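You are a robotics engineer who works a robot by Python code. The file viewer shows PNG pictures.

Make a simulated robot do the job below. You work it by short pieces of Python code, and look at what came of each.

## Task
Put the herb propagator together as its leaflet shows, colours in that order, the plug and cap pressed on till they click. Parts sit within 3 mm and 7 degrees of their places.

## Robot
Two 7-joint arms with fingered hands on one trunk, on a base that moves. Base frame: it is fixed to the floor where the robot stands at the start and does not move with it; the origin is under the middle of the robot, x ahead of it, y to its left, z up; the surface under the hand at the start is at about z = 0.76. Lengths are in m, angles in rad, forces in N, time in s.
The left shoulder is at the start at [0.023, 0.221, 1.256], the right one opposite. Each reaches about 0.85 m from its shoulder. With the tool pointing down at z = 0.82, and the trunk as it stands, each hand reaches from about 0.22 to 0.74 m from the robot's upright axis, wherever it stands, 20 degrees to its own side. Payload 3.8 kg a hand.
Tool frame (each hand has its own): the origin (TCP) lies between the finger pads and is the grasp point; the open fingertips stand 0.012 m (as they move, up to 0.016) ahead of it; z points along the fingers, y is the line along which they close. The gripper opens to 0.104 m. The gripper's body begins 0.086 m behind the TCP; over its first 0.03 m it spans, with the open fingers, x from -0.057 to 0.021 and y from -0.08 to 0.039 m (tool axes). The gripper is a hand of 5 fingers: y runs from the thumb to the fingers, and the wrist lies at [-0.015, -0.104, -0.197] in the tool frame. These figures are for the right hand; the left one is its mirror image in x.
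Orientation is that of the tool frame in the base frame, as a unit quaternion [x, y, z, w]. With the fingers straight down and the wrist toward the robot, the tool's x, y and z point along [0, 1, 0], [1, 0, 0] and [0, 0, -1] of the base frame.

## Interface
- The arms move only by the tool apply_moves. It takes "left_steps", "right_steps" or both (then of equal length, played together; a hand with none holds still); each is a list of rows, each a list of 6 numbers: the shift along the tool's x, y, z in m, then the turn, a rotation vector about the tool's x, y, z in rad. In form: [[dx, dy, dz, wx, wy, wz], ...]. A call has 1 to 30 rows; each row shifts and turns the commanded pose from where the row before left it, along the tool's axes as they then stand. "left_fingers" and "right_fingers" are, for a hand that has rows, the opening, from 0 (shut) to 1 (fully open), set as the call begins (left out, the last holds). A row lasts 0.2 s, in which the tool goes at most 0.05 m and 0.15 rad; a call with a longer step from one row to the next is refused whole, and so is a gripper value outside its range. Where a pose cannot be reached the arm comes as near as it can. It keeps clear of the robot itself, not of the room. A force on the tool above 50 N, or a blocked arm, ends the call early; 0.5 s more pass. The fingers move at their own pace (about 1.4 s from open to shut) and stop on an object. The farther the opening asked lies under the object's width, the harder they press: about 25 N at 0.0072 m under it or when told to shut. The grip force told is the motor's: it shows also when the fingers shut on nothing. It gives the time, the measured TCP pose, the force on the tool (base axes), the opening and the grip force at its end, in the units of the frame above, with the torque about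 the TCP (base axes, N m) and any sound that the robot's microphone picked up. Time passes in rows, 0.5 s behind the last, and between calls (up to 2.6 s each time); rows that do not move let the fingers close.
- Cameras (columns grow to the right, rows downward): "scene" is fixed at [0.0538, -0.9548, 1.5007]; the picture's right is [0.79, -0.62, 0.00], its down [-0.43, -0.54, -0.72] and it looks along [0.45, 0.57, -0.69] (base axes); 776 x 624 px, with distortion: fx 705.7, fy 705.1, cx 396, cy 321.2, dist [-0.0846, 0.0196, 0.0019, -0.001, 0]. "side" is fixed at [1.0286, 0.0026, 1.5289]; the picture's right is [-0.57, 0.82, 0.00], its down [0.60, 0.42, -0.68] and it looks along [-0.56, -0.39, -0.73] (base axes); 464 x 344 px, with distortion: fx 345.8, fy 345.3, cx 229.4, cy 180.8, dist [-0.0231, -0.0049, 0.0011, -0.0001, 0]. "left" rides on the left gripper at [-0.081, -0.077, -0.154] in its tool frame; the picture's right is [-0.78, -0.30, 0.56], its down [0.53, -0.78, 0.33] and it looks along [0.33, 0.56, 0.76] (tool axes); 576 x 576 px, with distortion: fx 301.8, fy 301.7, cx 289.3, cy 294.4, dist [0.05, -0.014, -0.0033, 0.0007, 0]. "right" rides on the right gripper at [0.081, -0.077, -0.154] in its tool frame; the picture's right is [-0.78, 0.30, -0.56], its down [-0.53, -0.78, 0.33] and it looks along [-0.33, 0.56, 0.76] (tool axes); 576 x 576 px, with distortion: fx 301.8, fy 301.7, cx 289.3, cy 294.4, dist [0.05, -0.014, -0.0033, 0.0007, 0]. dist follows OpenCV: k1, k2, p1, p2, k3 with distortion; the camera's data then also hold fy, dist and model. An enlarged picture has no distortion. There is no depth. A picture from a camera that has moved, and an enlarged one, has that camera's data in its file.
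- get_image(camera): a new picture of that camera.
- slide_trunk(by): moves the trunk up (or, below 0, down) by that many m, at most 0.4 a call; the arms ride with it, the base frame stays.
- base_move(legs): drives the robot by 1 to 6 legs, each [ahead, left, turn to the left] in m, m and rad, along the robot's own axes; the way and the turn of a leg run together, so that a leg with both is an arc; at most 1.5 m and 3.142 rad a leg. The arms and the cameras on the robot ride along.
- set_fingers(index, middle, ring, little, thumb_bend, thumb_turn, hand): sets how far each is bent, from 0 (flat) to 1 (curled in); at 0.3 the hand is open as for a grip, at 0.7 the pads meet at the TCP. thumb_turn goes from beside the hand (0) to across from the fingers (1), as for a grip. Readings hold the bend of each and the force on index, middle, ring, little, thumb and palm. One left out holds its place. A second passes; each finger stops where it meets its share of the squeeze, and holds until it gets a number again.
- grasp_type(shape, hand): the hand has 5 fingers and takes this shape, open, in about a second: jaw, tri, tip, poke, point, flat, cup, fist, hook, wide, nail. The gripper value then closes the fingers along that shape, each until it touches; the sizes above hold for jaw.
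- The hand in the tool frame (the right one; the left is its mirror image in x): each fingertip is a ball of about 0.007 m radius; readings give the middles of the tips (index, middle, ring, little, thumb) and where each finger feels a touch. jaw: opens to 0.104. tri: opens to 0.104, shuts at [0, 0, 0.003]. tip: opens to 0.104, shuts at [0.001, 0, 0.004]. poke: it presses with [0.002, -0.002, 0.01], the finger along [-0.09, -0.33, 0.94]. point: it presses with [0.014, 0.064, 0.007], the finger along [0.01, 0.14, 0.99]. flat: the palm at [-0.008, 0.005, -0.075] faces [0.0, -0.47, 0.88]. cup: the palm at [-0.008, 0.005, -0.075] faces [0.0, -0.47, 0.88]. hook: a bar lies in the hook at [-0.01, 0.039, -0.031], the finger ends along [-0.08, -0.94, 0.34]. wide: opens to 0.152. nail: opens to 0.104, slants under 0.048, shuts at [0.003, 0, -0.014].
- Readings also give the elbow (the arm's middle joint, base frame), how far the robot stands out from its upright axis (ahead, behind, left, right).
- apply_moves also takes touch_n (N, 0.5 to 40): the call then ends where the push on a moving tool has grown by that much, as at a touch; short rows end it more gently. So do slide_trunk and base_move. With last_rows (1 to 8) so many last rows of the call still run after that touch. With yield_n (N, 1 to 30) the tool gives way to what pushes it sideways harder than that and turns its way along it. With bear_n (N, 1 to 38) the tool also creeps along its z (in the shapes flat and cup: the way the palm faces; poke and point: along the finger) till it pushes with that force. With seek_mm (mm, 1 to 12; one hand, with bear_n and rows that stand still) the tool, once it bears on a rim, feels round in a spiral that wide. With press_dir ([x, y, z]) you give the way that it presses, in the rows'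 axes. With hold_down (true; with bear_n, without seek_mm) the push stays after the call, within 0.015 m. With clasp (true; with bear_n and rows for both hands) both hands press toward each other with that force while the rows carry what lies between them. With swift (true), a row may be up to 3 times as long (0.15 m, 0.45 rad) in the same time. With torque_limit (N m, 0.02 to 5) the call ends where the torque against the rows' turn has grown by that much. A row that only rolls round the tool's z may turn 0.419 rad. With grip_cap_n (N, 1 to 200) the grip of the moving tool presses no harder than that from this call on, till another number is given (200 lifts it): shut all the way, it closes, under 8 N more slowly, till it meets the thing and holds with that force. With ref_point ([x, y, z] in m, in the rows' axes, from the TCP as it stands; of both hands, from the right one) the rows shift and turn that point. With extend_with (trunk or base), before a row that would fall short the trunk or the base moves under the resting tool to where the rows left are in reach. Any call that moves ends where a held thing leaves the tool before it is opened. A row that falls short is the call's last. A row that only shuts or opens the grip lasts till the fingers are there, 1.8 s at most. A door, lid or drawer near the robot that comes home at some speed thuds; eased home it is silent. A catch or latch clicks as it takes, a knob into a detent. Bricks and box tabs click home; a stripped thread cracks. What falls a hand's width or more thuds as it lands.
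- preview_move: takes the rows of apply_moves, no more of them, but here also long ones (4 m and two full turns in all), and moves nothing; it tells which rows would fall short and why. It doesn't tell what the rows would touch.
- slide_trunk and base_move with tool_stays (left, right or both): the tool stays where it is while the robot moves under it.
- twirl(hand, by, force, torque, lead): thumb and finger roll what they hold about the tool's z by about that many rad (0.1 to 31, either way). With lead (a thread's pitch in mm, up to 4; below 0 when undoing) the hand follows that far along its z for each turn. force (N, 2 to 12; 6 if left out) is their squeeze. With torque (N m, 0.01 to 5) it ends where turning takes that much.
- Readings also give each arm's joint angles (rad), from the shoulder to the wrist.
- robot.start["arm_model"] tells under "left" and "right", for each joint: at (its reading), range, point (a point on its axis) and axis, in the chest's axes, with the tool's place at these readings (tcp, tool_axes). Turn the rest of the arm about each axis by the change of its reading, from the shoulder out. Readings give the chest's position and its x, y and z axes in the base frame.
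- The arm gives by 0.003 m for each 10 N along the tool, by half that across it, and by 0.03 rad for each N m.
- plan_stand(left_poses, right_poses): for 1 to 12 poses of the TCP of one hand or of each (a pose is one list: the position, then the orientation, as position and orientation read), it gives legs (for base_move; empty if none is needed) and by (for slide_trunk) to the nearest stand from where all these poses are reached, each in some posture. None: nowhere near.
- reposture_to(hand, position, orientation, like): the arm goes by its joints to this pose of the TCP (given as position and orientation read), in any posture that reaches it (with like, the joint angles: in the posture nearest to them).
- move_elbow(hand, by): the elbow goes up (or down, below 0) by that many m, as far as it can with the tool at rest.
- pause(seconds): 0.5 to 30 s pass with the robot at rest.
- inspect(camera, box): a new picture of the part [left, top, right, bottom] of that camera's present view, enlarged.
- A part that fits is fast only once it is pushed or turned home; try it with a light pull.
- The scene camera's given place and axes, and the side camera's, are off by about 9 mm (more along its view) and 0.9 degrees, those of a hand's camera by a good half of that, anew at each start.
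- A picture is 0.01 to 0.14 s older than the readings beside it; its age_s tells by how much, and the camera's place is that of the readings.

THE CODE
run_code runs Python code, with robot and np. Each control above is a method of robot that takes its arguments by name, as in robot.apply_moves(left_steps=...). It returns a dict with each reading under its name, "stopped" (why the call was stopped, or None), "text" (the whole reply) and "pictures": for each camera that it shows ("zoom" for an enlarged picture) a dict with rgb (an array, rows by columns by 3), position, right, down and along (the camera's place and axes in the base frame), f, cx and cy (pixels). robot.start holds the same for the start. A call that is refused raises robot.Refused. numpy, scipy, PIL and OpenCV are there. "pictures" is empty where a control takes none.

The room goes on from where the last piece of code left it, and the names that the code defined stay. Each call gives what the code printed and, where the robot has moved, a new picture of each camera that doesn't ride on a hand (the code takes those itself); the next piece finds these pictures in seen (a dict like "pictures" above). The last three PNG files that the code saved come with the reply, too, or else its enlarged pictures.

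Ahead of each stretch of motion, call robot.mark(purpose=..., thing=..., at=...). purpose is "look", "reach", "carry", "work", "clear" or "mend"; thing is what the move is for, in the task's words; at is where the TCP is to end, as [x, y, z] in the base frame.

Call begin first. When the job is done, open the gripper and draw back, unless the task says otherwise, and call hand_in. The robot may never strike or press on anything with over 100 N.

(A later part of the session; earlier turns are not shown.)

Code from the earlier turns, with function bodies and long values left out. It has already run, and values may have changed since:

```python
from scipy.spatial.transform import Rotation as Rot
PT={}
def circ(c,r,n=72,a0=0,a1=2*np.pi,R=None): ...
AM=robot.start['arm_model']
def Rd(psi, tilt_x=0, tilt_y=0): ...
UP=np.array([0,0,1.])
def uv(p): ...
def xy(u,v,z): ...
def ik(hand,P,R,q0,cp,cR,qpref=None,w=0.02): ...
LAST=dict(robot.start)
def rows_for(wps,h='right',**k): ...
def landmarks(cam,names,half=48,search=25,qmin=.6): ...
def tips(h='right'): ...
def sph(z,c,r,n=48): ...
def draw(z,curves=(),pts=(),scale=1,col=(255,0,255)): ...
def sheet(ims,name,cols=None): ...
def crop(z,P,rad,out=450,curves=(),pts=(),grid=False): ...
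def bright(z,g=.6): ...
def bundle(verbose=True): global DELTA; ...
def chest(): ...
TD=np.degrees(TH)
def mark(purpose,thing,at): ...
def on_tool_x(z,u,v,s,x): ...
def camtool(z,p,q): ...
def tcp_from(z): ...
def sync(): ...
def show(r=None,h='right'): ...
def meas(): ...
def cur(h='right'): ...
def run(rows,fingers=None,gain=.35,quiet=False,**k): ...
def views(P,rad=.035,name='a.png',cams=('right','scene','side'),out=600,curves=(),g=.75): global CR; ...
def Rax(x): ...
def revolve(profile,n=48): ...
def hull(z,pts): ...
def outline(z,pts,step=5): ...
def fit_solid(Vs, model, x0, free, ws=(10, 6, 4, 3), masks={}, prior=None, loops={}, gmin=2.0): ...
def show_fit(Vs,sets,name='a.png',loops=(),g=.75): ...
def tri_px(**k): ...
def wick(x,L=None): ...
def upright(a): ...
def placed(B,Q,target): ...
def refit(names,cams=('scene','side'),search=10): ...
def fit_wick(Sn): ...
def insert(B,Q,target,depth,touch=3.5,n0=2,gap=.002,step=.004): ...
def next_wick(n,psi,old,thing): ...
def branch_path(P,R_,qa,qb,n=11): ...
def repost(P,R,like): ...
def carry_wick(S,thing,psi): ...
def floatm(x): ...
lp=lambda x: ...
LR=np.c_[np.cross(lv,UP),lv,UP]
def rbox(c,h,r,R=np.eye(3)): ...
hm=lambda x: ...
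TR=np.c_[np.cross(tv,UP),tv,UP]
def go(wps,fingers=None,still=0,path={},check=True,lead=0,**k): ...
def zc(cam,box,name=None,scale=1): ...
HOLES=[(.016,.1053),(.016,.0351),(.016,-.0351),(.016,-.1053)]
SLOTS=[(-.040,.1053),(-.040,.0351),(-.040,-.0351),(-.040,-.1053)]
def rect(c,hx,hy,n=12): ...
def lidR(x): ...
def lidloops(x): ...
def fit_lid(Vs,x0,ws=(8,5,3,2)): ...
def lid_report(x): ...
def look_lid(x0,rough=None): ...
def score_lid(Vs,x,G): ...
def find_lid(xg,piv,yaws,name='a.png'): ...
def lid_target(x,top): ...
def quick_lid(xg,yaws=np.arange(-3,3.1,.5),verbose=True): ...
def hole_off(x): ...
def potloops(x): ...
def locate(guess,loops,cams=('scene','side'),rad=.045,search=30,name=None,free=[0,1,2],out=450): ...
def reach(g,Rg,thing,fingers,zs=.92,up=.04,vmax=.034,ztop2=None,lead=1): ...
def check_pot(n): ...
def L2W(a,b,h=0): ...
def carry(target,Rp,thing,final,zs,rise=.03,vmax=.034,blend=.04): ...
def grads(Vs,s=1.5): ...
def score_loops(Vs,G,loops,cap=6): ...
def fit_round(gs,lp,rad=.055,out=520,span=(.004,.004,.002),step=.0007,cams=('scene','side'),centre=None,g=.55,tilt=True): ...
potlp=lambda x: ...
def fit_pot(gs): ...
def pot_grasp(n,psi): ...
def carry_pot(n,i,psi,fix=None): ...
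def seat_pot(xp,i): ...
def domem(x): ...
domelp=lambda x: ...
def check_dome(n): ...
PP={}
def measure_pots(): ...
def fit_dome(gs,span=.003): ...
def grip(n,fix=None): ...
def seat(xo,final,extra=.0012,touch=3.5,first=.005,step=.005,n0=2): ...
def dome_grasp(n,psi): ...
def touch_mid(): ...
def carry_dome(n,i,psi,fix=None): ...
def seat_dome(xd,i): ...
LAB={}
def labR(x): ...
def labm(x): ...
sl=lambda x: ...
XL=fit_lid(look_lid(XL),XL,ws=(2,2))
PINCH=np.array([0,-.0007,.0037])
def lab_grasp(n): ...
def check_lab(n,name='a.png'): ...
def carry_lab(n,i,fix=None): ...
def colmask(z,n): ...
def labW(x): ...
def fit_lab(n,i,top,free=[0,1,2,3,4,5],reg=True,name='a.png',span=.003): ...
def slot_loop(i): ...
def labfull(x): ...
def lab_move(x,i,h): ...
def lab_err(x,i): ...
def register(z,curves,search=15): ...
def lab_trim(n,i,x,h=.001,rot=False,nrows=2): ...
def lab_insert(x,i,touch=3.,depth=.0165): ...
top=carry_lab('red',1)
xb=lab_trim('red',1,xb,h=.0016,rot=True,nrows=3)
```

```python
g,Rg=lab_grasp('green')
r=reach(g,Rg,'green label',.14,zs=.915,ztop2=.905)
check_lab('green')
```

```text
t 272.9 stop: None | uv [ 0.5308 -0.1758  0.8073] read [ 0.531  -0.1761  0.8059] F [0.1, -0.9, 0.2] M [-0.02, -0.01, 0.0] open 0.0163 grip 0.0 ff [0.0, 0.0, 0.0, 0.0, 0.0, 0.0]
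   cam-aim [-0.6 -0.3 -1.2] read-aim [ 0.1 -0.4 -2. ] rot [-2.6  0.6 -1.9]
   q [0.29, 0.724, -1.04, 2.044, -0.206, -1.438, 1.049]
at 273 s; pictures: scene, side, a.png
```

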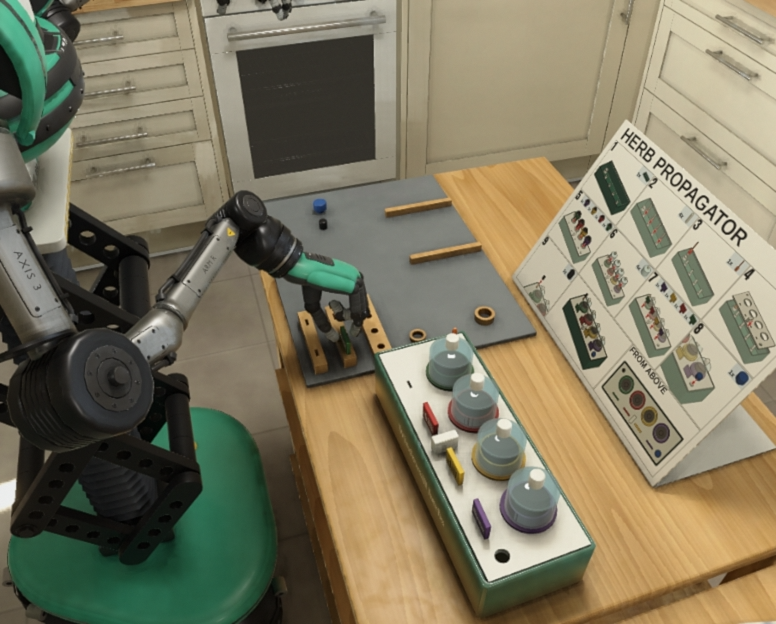

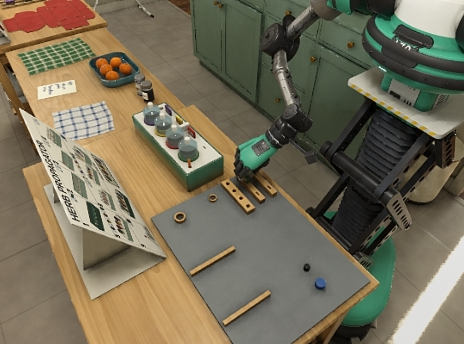

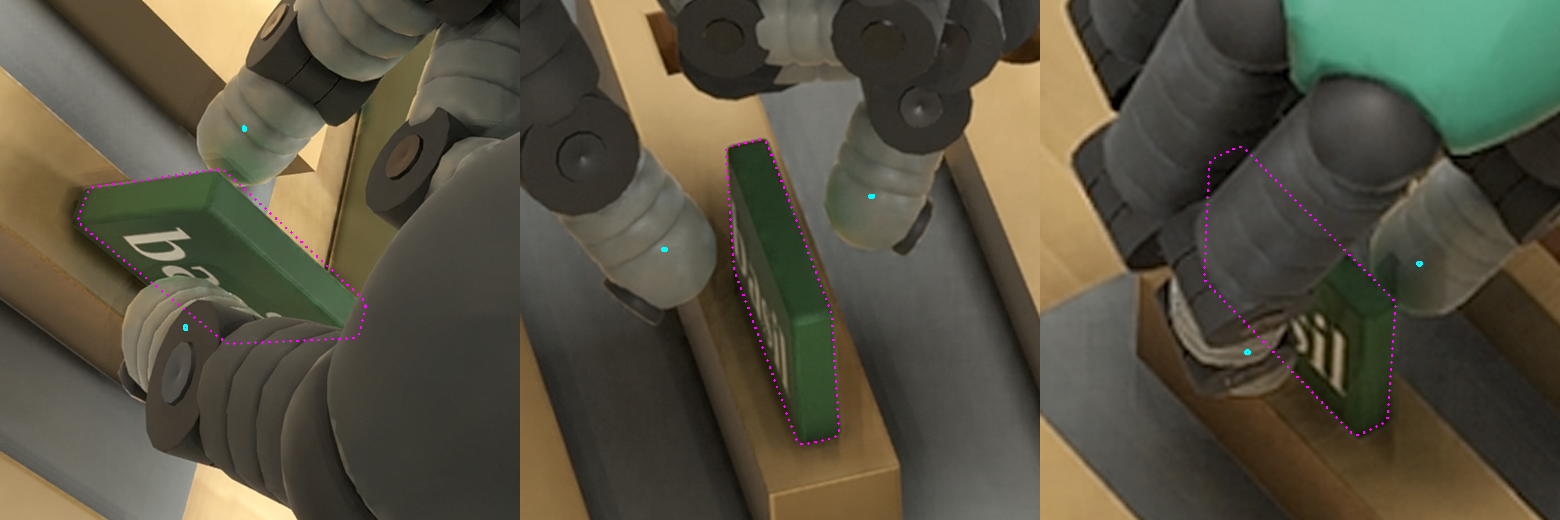

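```python
def carry_lab2(n,i):
    grip(8); p,R=cur(); Q=lidR(XL)@LR.T; Q=Rot.from_rotvec([0,0,Rot.from_matrix(Q).as_rotvec()[2]]).as_matrix()
    top=L2W(*SLOTS[i],.024+.022); t,Rp=placed(LAB[n][:3],Q,top)
    Rp=Rot.from_rotvec(lidR(XL)@np.radians([-.3,-3.9,-1.7])).as_matrix()@Rp
    mark('carry',n+' label into its slot',t-UP*.022)
    go([(p+UP*.03,R),(np.r_[p[:2],.915],R),(np.r_[t[:2],.915]-TR[:,0]*.006,Rp),(t,Rp)],path=dict(blend=.035,vmax=.032))
    return top
top=carry_lab2('green',0)
xb=fit_lab('green',0,top)
```

```text
t 274.4 stop: None | uv [ 0.5308 -0.1758  0.8073] read [ 0.5309 -0.1758  0.8064] F [-0.8, 0.9, -1.1] M [0.0, -0.02, -0.02] open 0.0028 grip 7.9 ff [7.2, 0.0, 0.0, 0.1, 7.1, 0.0]
   extra {'left_mean force': [-0.17, -0.01, -0.1], 'right_mean force': [-0.34, -0.23, 0.32], 'right_touch': [[0.0005, 0.0013, 0.0031], None, None, None, [0.0012, -0.0028, 0.0027]]}
t 277.0 stop: None | uv [ 0.5796 -0.312   0.878 ] read [ 0.5797 -0.3133  0.8762] F [-0.4, 0.2, 1.0] M [0.04, 0.0, -0.01] open 0.0023 grip 7.7 ff [7.3, 0.0, 0.0, 0.1, 7.3, 0.0]
   extra {'right_touch': [[0.0016, 0.002, 0.0035], None, None, None, [0.0004, -0.0042, 0.0031]]}
   cam-aim [-0.9 -0.8  0.6] read-aim [ 0.  -1.8 -2. ] rot [-0.4  4.5  0.2]
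   q [0.239, 1.147, -0.752, 2.155, 0.086, -1.162, 0.991]
register right [1.  6.5] 0.96
register scene [-0.2  1. ] 0.91
register side [-0.5  0.4] 0.75
fit: inliers 0.9 275
tab tip - slot (lid axes, mm) [1.19 0.18 5.72] deg [ 0.3 -1.3  1.8] tab [ 5.   1.4 16.   1.3  0.2]
at 277 s; pictures: scene, side, a.png
```

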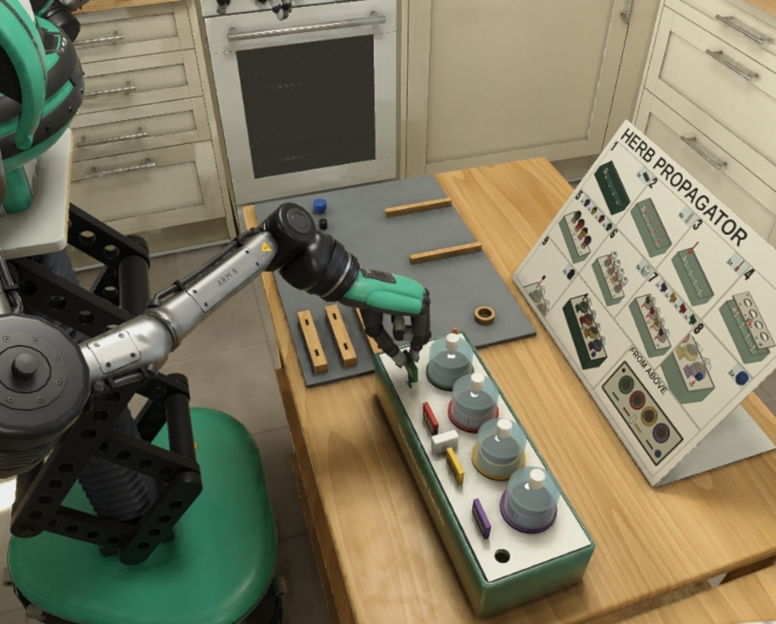

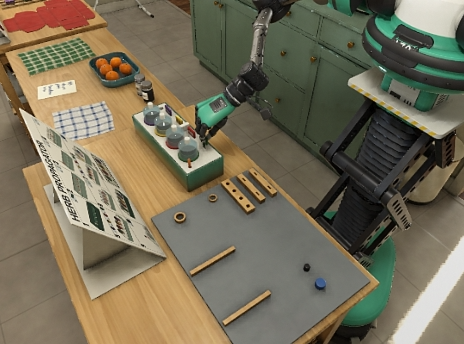

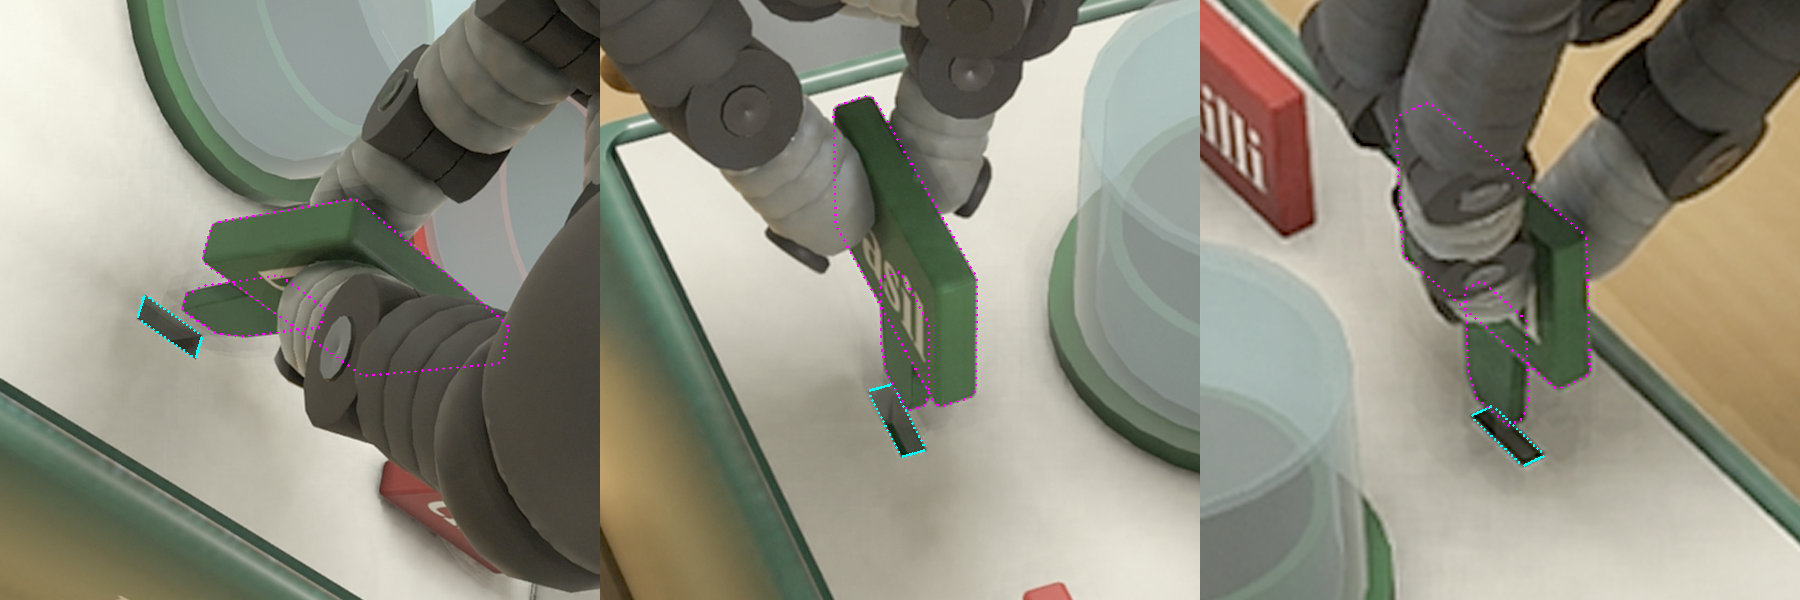

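```python
xb=lab_trim('green',0,xb,h=.0016,rot=True,nrows=2)
```

```text
t 277.9 stop: None | uv [ 0.5799 -0.3118  0.8739] read [ 0.581  -0.3121  0.8731] F [0.1, -0.4, -0.6] M [0.03, 0.0, 0.0] open 0.0023 grip 7.9 ff [7.4, 0.0, 0.0, 0.0, 7.4, 0.0]
   extra {'right_touch': [[0.0017, 0.0015, 0.0042], None, None, None, [0.0012, -0.0043, 0.0029]]}
   cam-aim [1.  0.8 1. ] read-aim [ 1.5 -0.1 -0.7] rot [-3.5 -1.5 -0.3]
register right [ 1.  -1.3] 0.7
fit: inliers 0.85 263
tab tip - slot (lid axes, mm) [1.35 0.31 1.4 ] deg [-0.1 -0.4 -0. ] tab [ 5.   1.4 16.   1.3  0.2]
at 278 s; pictures: scene, side, a.png
```

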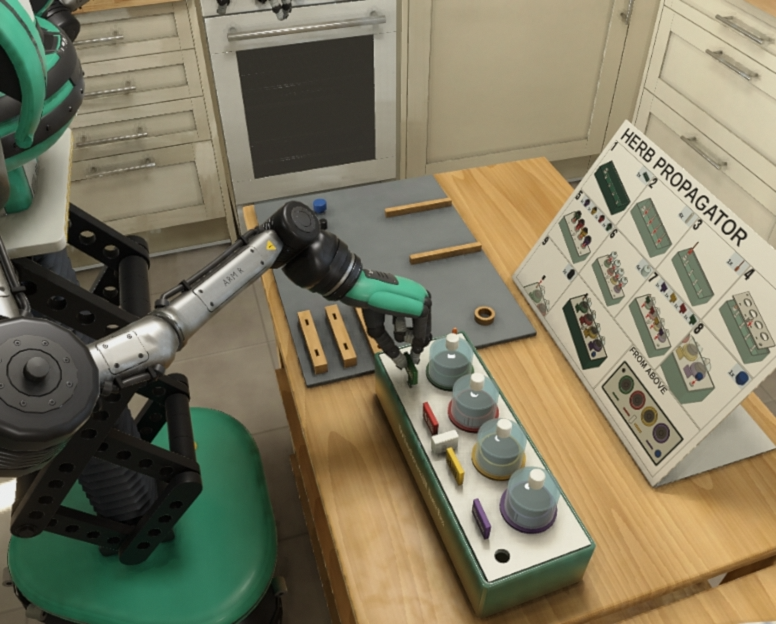

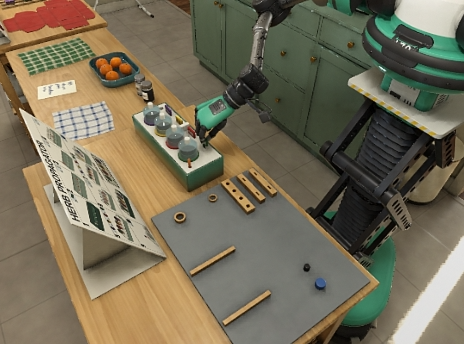

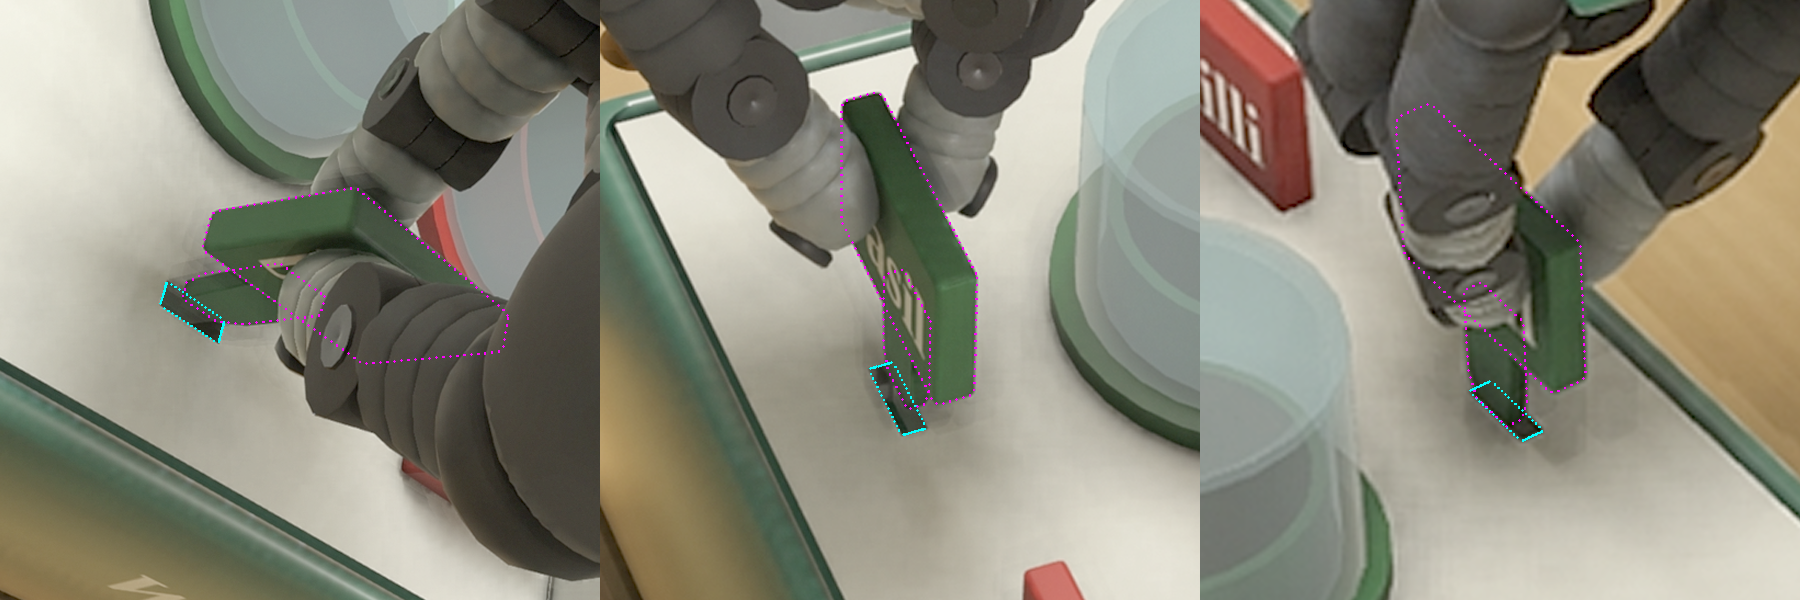

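```python
xb=lab_trim('green',0,xb,h=.001,nrows=1)
```

```text
t 278.5 stop: None | uv [ 0.5786 -0.3124  0.8737] read [ 0.5786 -0.3122  0.873 ] F [-0.2, -1.4, 0.0] M [-0.01, 0.0, 0.04] open 0.0012 grip 7.9 ff [7.4, 0.1, 0.1, 0.1, 7.4, 0.0]
   extra {'right_touch': [[0.0014, 0.0019, 0.0047], None, None, None, [0.0009, -0.0053, 0.0033]]}
   cam-aim [ 0.2 -1.3  1.6] read-aim [-0.   0.1 -0.5] rot [-3.3 -0.2 -0.9]
register right [10.5  7.6] 0.66
fit: inliers 0.9 244
tab tip - slot (lid axes, mm) [ 0.73 -0.21  0.76] deg [ 0.1 -1.7 -1.8] tab [ 5.   1.4 16.   1.3  0.2]
at 278 s; pictures: scene, side, a.png
```

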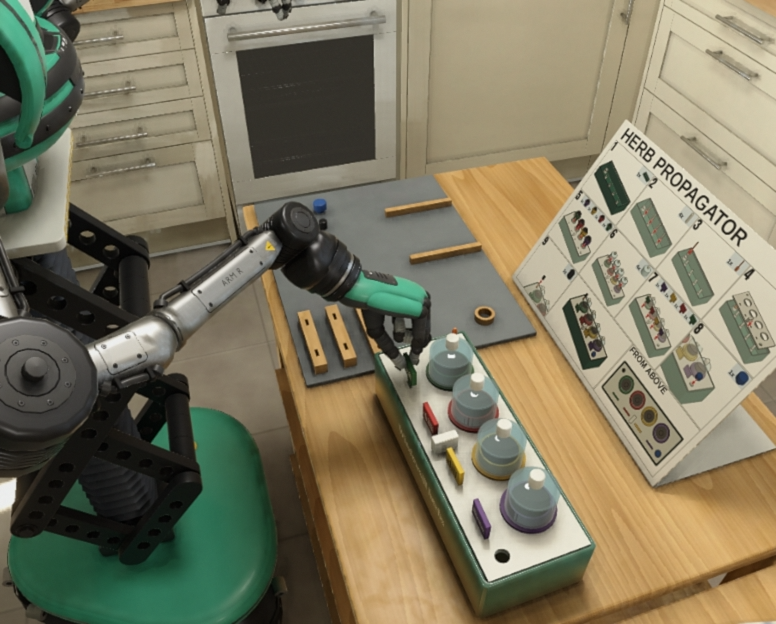

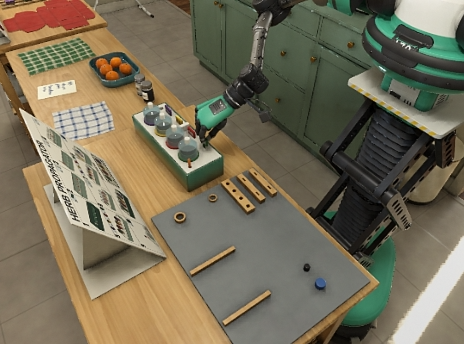

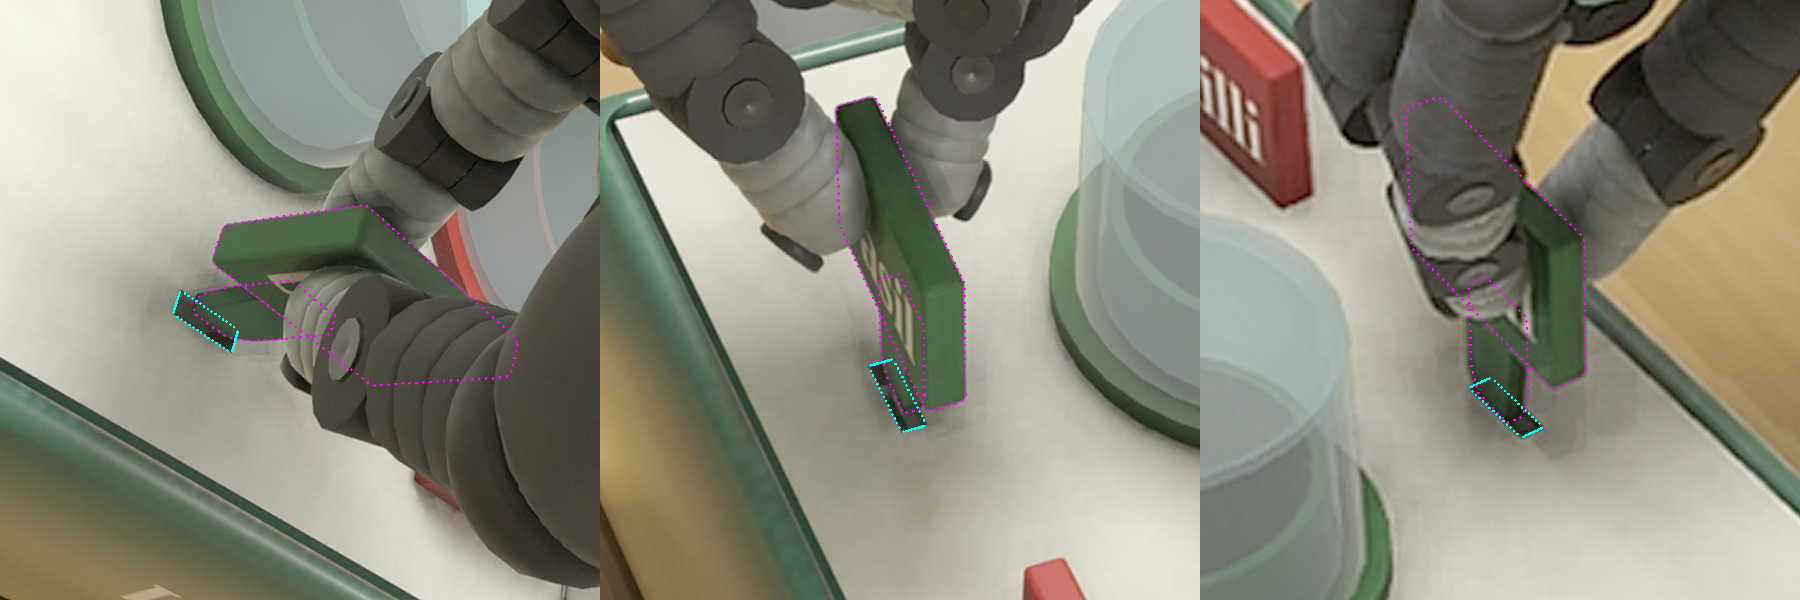

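```python
d=lab_insert(xb,0,touch=2.5)
```

```text
t 280.5 stop: stopped in row 6 (right hand): the force on the tool changed by as much as was asked; the commanded pose now lies on the row's line, as far along as the tool got | uv [ 0.5783 -0.3118  0.8573] read [ 0.5783 -0.3116  0.8568] F [-0.1, -0.9, 1.2] M [0.01, -0.01, 0.0] open 0.0012 grip 7.9 ff [7.9, 0.0, 0.1, 0.0, 7.4, 0.1]
   extra {'right_touch': [[0.0016, 0.0029, 0.0043], None, None, None, [0.0014, -0.0028, 0.0026]], 'stopped in row 6 (right hand)': "the force on the tool changed by as much as was asked; the commanded pose now lies on the row's line, as far along as the tool got"}
   cam-aim [0.4 0.4 1.4] read-aim [0.4 0.7 0.4] rot [-3.  -0.5 -1.1]
depth in mm 15.6
at 280 s; pictures: scene, side, a.png
```

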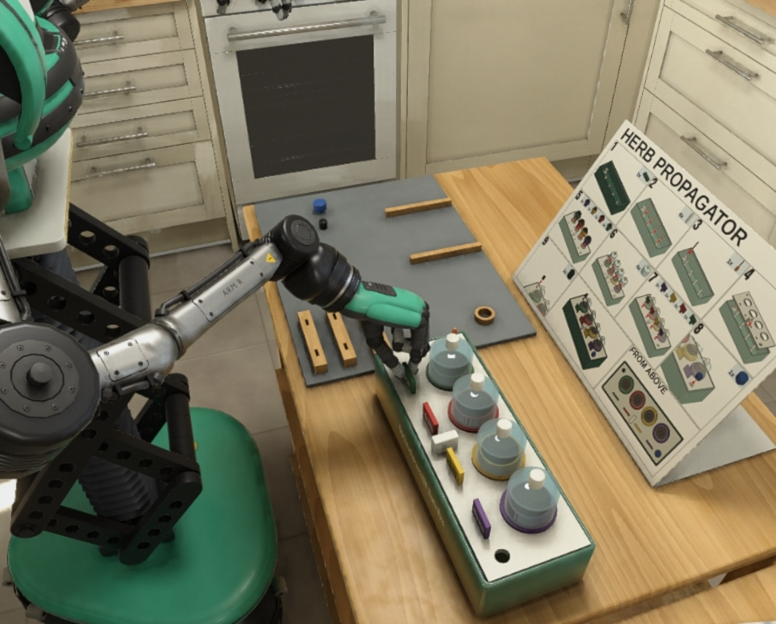

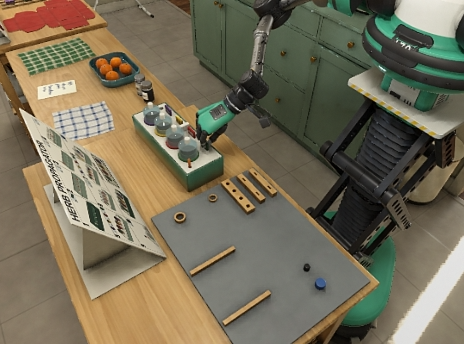

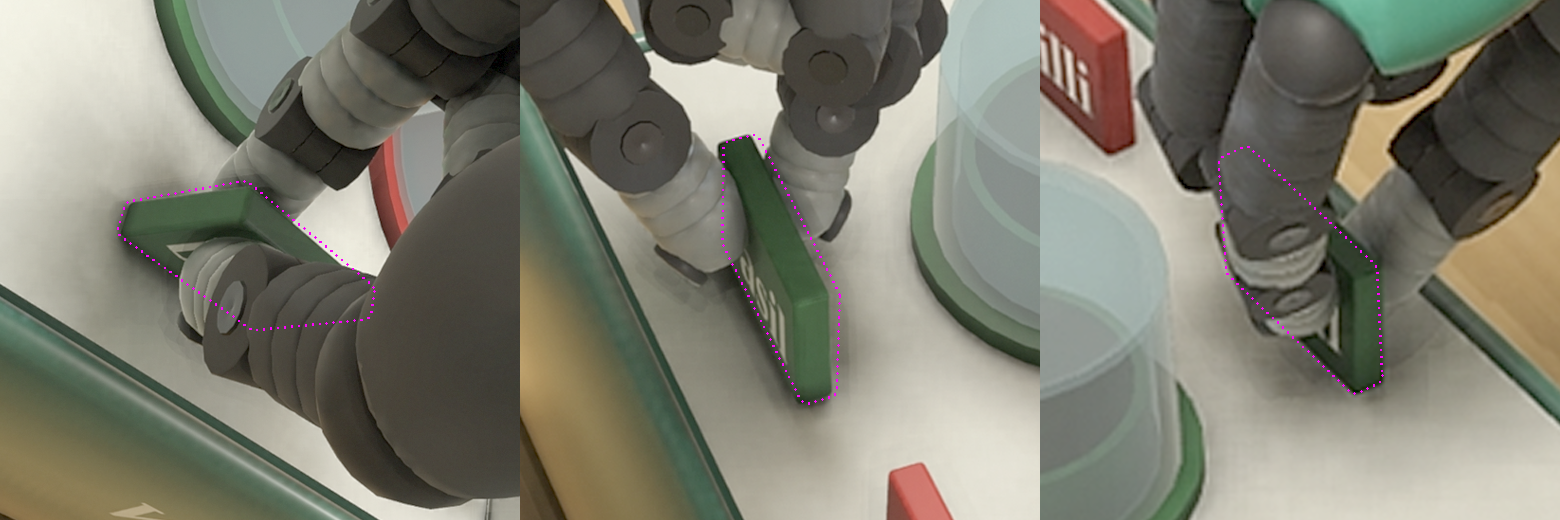

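```python
print(PT)
views(xy(.565,.19,.778),.03,name='a.png',cams=('scene','side','left'),out=560); CRp=CR
views(xy(.57,.125,.778),.03,name='b.png',cams=('scene','side','left'),out=560); CRc=CR
```

```text
{'D1': array([ 0.598 , -0.3918,  0.8295]), 'D2': array([ 0.5357, -0.3588,  0.8294]), 'D3': array([ 0.6049, -0.1871,  0.8295]), 'D4': array([ 0.5608, -0.0149,  0.8295]), 'Ftip': array([ 0.6403, -0.426 ,  0.8708]), 'H1fn': array([ 0.4318, -0.3853,  0.7872]), 'H1nf': array([ 0.4554, -0.2716,  0.7871]), 'H1nn': array([ 0.4152, -0.3791,  0.7872]), 'H2ff': array([ 0.4328, -0.2631,  0.7871]), 'H2fn': array([ 0.3923, -0.3706,  0.7872]), 'H2nf': array([ 0.4161, -0.2569,  0.7871]), 'H2nn': array([ 0.3758, -0.3645,  0.7871]), 'LC1': array([ 0.6054, -0.3449,  0.7919]), 'LC2': array([ 0.7159, -0.3863,  0.792 ]), 'LC3': array([ 0.7223, -0.0332,  0.7921]), 'LC4': array([ 0.8328, -0.0744,  0.792 ]), 'S1': array([ 0.4841, -0.5205,  0.7841]), 'S2': array([ 0.4623, -0.5871,  0.7841]), 'S3': array([ 0.4406, -0.6537,  0.7841]), 'S4': array([ 0.4188, -0.7203,  0.784 ]), 'SF': array([ 0.5197, -0.4859,  0.7841]), 'W1': array([ 0.5066, -0.2959,  0.8182]), 'W2': array([ 0.4952, -0.3271,  0.8182]), 'W3': array([ 0.4837, -0.3581,  0.8182]), 'W4': array([ 0.4721, -0.389 ,  0.8181]), 'WHff': array([ 0.5247, -0.2857,  0.7855]), 'WHfn': array([ 0.4791, -0.4082,  0.7856]), 'WHnf': array([ 0.5004, -0.2775,  0.7856]), 'cap': array([ 0.5941, -0.0867,  0.7863]), 'hole1': array([ 0.7711, -0.1167,  0.7919]), 'hole2': array([ 0.7465, -0.1824,  0.7919]), 'phole': array([ 0.636 , -0.3346,  0.792 ]), 'plug_': array([ 0.6581, -0.0281,  0.7903]), 'potG': array([ 0.5767, -0.2749,  0.8257]), 'potP': array([ 0.4844, -0.216 ,  0.8262]), 'potR': array([ 0.6467, -0.1001,  0.8259]), 'potY': array([ 0.5365, -0.1425,  0.8264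]), 'rhole': array([ 0.808 , -0.0838,  0.792 ]), 'ring': array([ 0.5333, -0.3969,  0.7781]), 'slot1': array([ 0.7185, -0.097 ,  0.792 ]), 'slot2': array([ 0.694 , -0.1627,  0.7921]), 'slot3': array([ 0.6695, -0.2285,  0.7921]), 'slot4': array([ 0.6447, -0.2941,  0.7921]), 'tip0': array([ 0.3075, -0.6263,  0.9418]), 'tip4': array([ 0.1973, -0.5851,  0.9423]), 'WHnn': array([ 0.4541, -0.3993,  0.7862]), 'tipb0': array([ 0.4891, -0.3961,  0.8592]), 'tipb4': array([ 0.4543, -0.3828,  0.8598])}
at 280 s; pictures: a.png, b.png
```

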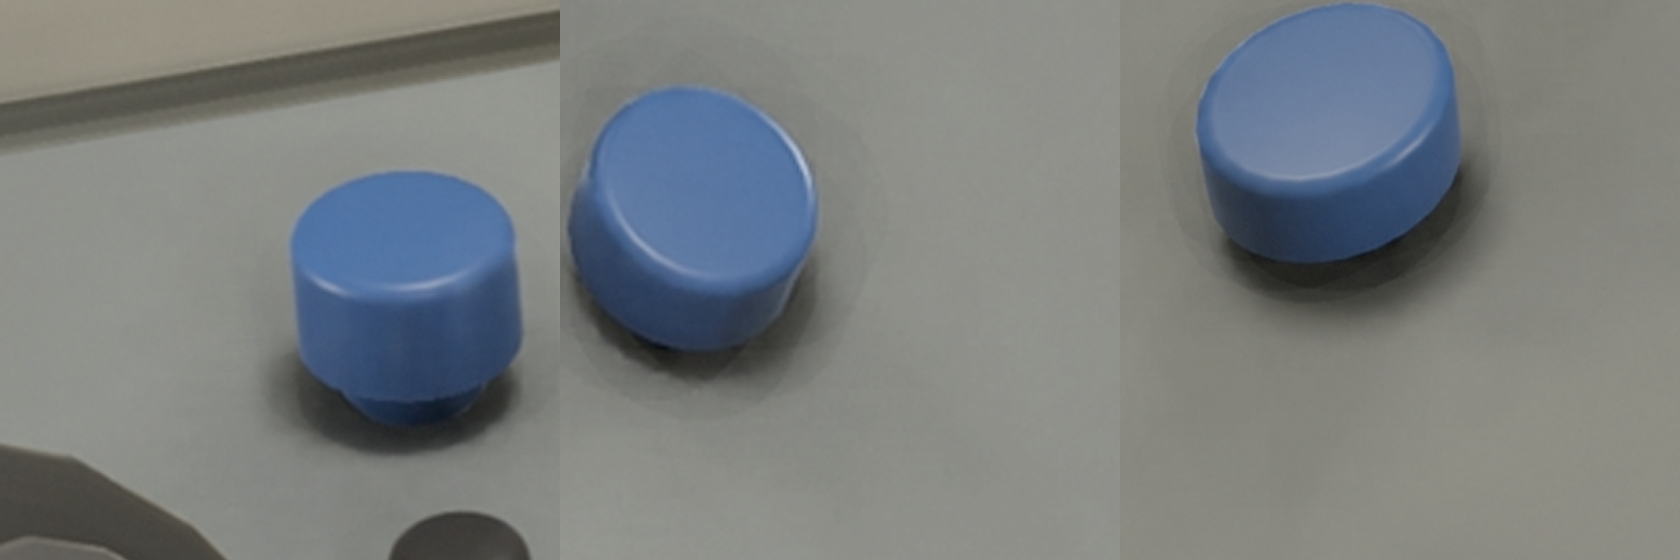

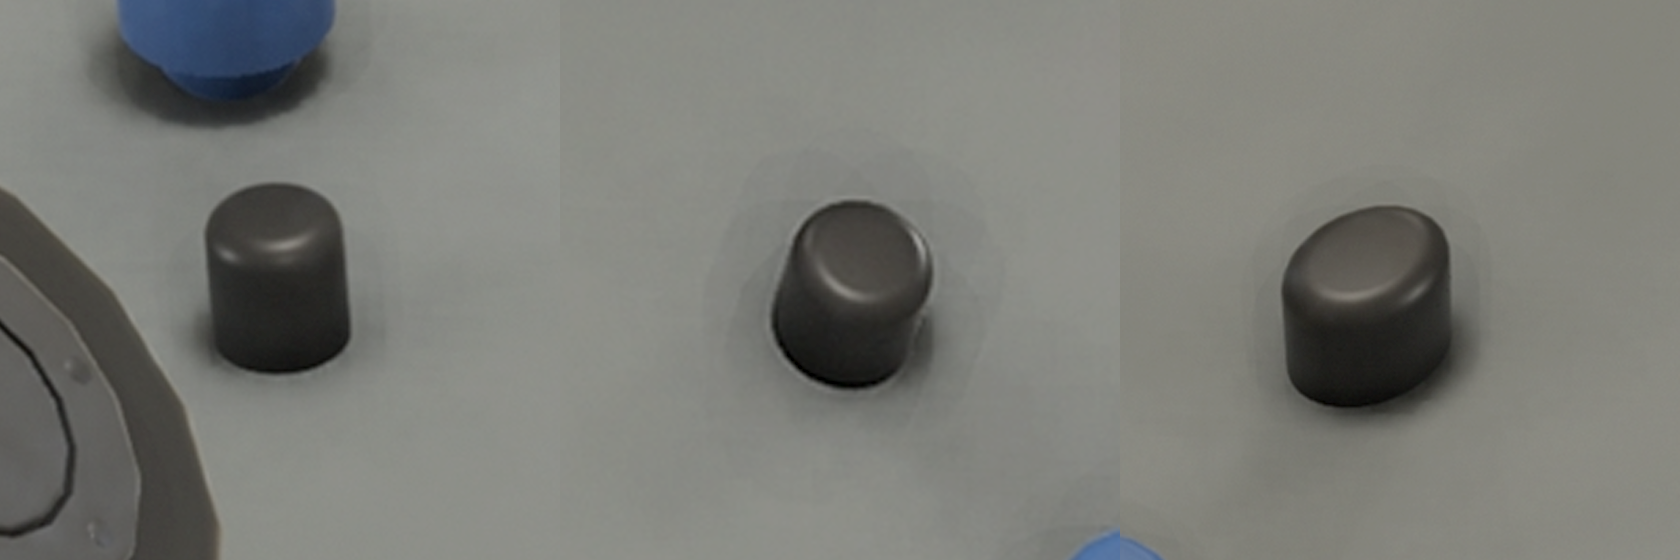

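```python
CR=CRp; t0=tri_px(scene=(403,230),side=(705-560,183)); print(t0)
CR=CRc; c0=tri_px(scene=(274,218),side=(863-560,250)); print(c0)
t0=np.array(t0[0] if isinstance(t0,tuple) else t0); c0=np.array(c0[0] if isinstance(c0,tuple) else c0)
def rprof(r,h,e1,e2):
    a=np.linspace(0,np.pi/2,5)
    return [(-e1+e1*np.cos(t),r-e1+e1*np.sin(t)) for t in a]+[(-h+e2-e2*np.sin(t),r-e2+e2*np.cos(t)) for t in a]
def plugm(x):  # top centre, tilt(3), r, h, rs, hs
    Rr=Rax(x); return [revolve(rprof(x[6],x[7],.0012,.001))@Rr.T+x[:3], revolve([(-x[7],x[8]),(-x[7]-x[9]+.001,x[8]),(-x[7]-x[9],x[8]-.0008)])@Rr.T+x[:3]]
def capm(x):
    Rr=Rax(x); return [revolve(rprof(x[6],x[7],.002,.0005))@Rr.T+x[:3]]
def two_masks(Vs,M):
    def mk(c):
        def f(u,j):
            v,_,_,n2=hull(Vs[c],M[1-j]); return (u@n2.T-(v*n2).sum(1)).max(1)>2
        return f
    return {c:mk(c) for c in Vs}
views(t0-UP*.01,.024,name=None,cams=('scene','side'),out=520)
XP=np.r_[t0,0,0,0,.012,.014,.008,.007]
for ws in((12,8),(5,3)):
    XP=fit_solid(CR,plugm,XP,[0,1,2,6,7,8,9] if ws[0]<10 else [0,1,2,6,7],ws=ws,masks=two_masks(CR,plugm(XP)))
print(uv(XP[:3]),XP[6:]*1000); show_fit(CR,plugm(XP),name='a.png')
views(c0-UP*.008,.02,name=None,cams=('scene','side'),out=520)
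XC=fit_solid(CR,capm,np.r_[c0,0,0,0,.007,.016],[0,1,2,6,7],ws=(14,8,5,3))
print(uv(XC[:3]),XC[6:]*1000); show_fit(CR,capm(XC),name='b.png')
```

```text
[ 0.6015 -0.0361  0.7907]
[ 0.5779 -0.0815  0.7855]
fit: inliers 0.49 323
fit: inliers 0.79 258
[0.5765 0.1776 0.7901] [11.9102 12.3938  7.6861  7.9003]
fit: inliers 0.8 226
[0.5701 0.1267 0.7852] [ 7.3573 15.7439]
at 280 s; pictures: a.png, b.png
```

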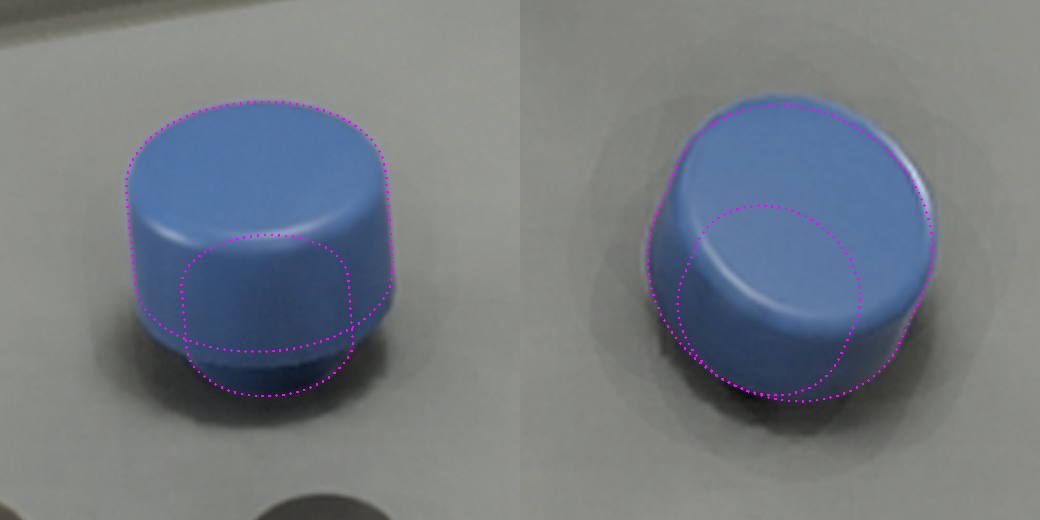

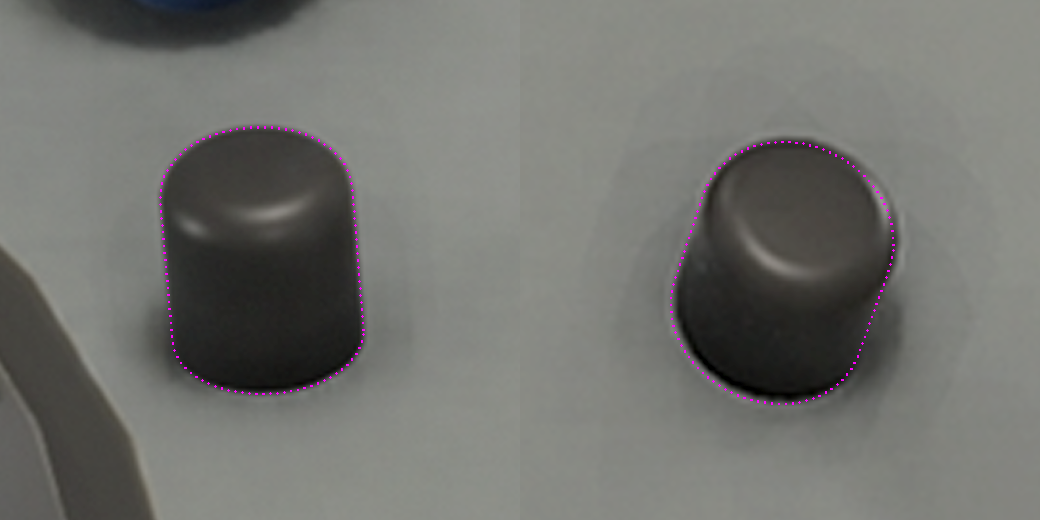

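```python
XP[2]=.7904; XP[6:]=[.012,.014,.0078,.0068]
print('left',uv(np.array(LAST['left_position'])), 'SLOTS',SLOTS,'HOLES',HOLES)
print([ (lidR(XL).T@(PP[i][:3]-L2W(0,0))).round(4) for i in range(4)])
Rg=Rd(TD+25); g=XP[:3]-UP*.0052-Rg@PINCH
p,R=cur()
hov=g+UP*.04
rows=rows_for([(np.r_[p[:2],.915],R),(np.r_[hov[:2],.885],Rg),(hov,Rg)],blend=.04,vmax=.036)
print(len(rows),robot.preview_move(right_steps=rows)['text'][:400])
```

```text
left [0.5292 0.4487 1.0414] SLOTS [(-0.04, 0.1053), (-0.04, 0.0351), (-0.04, -0.0351), (-0.04, -0.1053)] HOLES [(0.016, 0.1053), (0.016, 0.0351), (0.016, -0.0351), (0.016, -0.1053)]
[array([0.0153, 0.1053, 0.0178]), array([0.0162, 0.036 , 0.0177]), array([ 0.016 , -0.0352,  0.018 ]), array([ 0.0169, -0.106 ,  0.018 ])]
19 every row is in reach
right fingertips at the last pose, as now bent (base frame): [[0.61, -0.033, 0.823], [0.602, -0.043, 0.886], [0.601, -0.06, 0.893], [0.601, -0.073, 0.898], [0.594, -0.035, 0.824]]
at 280 s; pictures: scene, side
```

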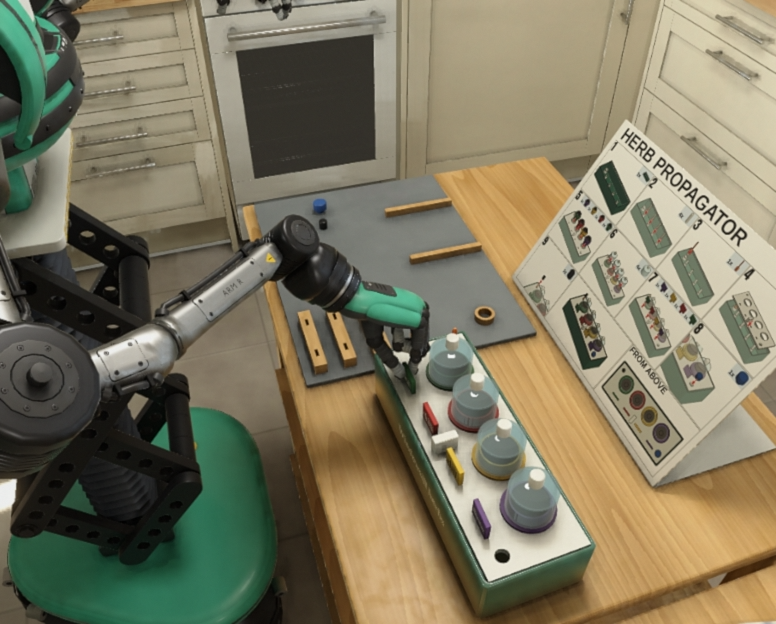

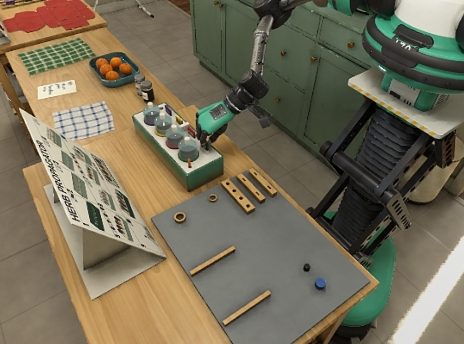

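```python
q=np.array(LAST['right_joint angles']); print(np.array(AM['right']['range']).T)
PH=L2W(-.034,-.1461); RT=L2W(.039,.1491,.0314)
def chain(seq,q):
    for nm,P,Rr in seq:
        q,e,el=ik('right',P,Rr,q,*chest()); print(nm,q.round(2),round(e*1000,1),uv(el).round(2))
    return q
chain([('plug',g,Rg),('mid',xy(.55,-.2,.93),Rd(TD)),('hole',PH+UP*.013,Rd(TD-25)),('mid',xy(.55,-.2,.93),Rd(TD)),('cap',XC[:3],Rd(TD+10,0,-25)),('rod',RT,Rd(TD-25,0,-25))],q)
```

```text
[[-1.1519 -0.4014 -2.5656  0.0349 -2.8623 -2.0071 -3.002 ]
 [ 2.9671  2.5656  2.5656  2.5133  2.8623  2.0071  3.002 ]]
plug [ 0.58 -0.14 -1.15  1.19 -0.01 -1.06  0.78] 0.0 [ 0.33 -0.17  1.02]
mid [ 0.05  0.68 -0.34  2.32  0.28 -1.46  0.67] 0.0 [ 0.2  -0.41  1.02]
hole [-0.07  0.85  0.2   1.5   0.67 -0.94  0.31] 0.0 [ 0.18 -0.46  1.07]
mid [ 0.02  0.6  -0.3   2.32  0.25 -1.48  0.6 ] 0.0 [ 0.19 -0.39  1.01]
cap [ 0.49 -0.36 -1.09  0.98 -0.53 -1.41  0.86] 0.1 [ 0.3  -0.11  1.02]
rod [ 0.41  0.29 -0.47  1.62 -0.33 -1.64  0.64] 0.0 [ 0.3 -0.3  1. ]
at 280 s; pictures: none, as the robot has not moved
```

```python
mark('reach','blue plug',g)
r=go([(np.r_[p[:2],.915],R),(np.r_[hov[:2],.885],Rg),(hov,Rg)],fingers=.14,lead=1,path=dict(blend=.04,vmax=.036))
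views(XP[:3]+UP*.005,.04,name=None,out=520); show_fit(CR,plugm(XP),name='a.png')
```

```text
t 285.7 stop: None | uv [0.5769 0.1778 0.8289] read [0.5769 0.1774 0.8283] F [0.2, -0.5, -0.1] M [-0.01, 0.02, 0.0] open 0.0145 grip 0.1 ff [0.0, 0.0, 0.0, 0.0, 0.0, 0.1]
   cam-aim [-0.8  0.   0.8] read-aim [-0.2 -0.5 -0.6] rot [-4.1 -4.5 -3.1]
   q [0.801, -0.058, -1.365, 1.309, 0.206, -1.152, 0.963]
at 286 s; pictures: scene, side, a.png
```

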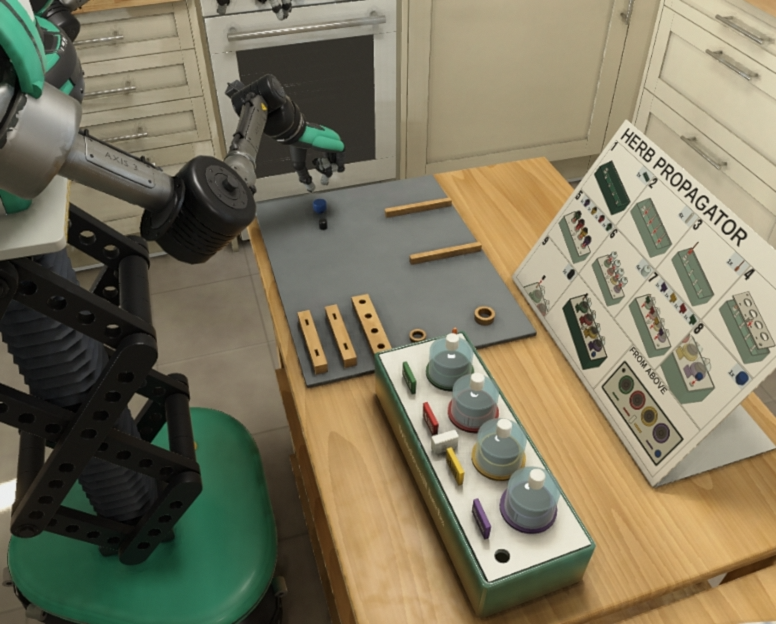

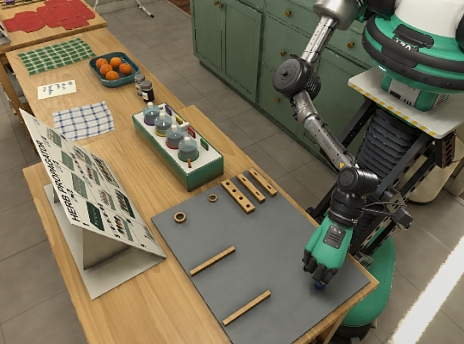

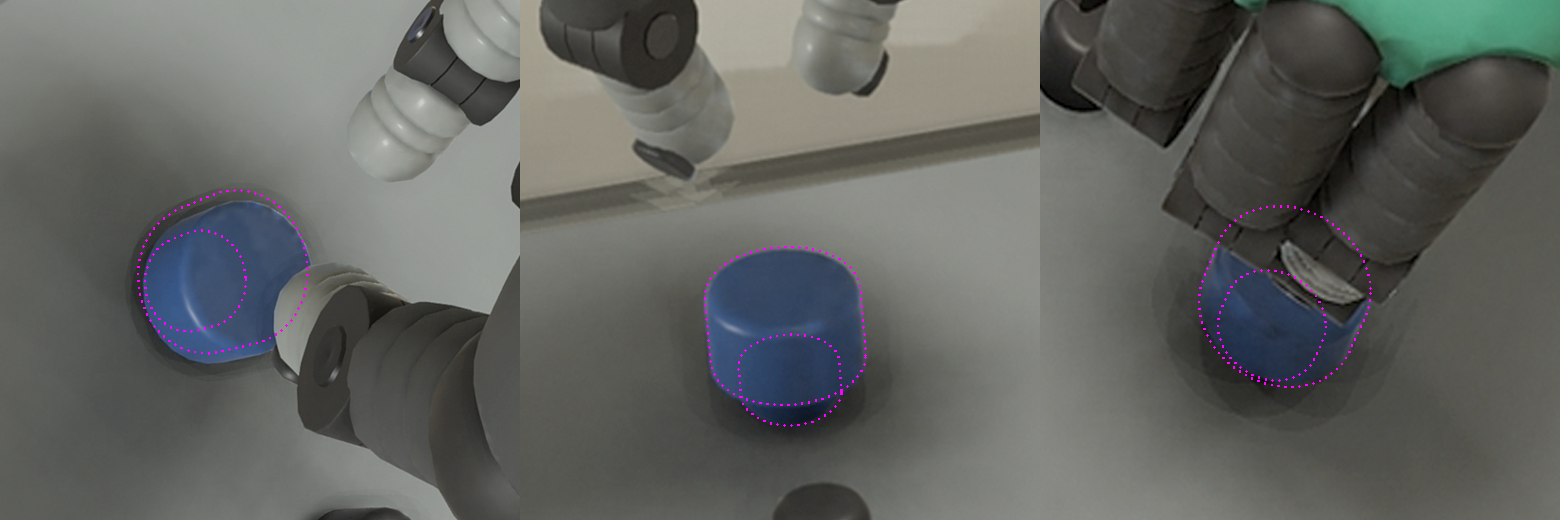

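```python
r=go([(g,Rg)],fingers=.33,path=dict(n=5))
tp=tips(); print(np.array(LAST['right_fingertips'])[[0,4]])
views(XP[:3]-UP*.003,.032,name=None,cams=('right','scene','side','left'),out=450); show_fit(CR,plugm(XP)[:1],name='a.png',loops=[circ(tp[i],.0003) for i in(0,4)])
```

```text
t 287.1 stop: None | uv [0.5769 0.1779 0.7891] read [0.5768 0.177  0.788 ] F [0.7, -0.7, -0.5] M [-0.01, 0.01, 0.04] open 0.033 grip 0.0 ff [0.0, 0.0, 0.1, 0.0, 0.0, 0.0]
   cam-aim [-1.   0.6  2. ] read-aim [-0.3 -0.9 -0.9] rot [-3.3 -4.  -4.1]
   q [0.857, -0.075, -1.513, 1.189, 0.251, -1.03, 1.079]
[[ 0.0005  0.0243  0.0039]
 [-0.0006 -0.024   0.0028]]
at 287 s; pictures: scene, side, a.png
```

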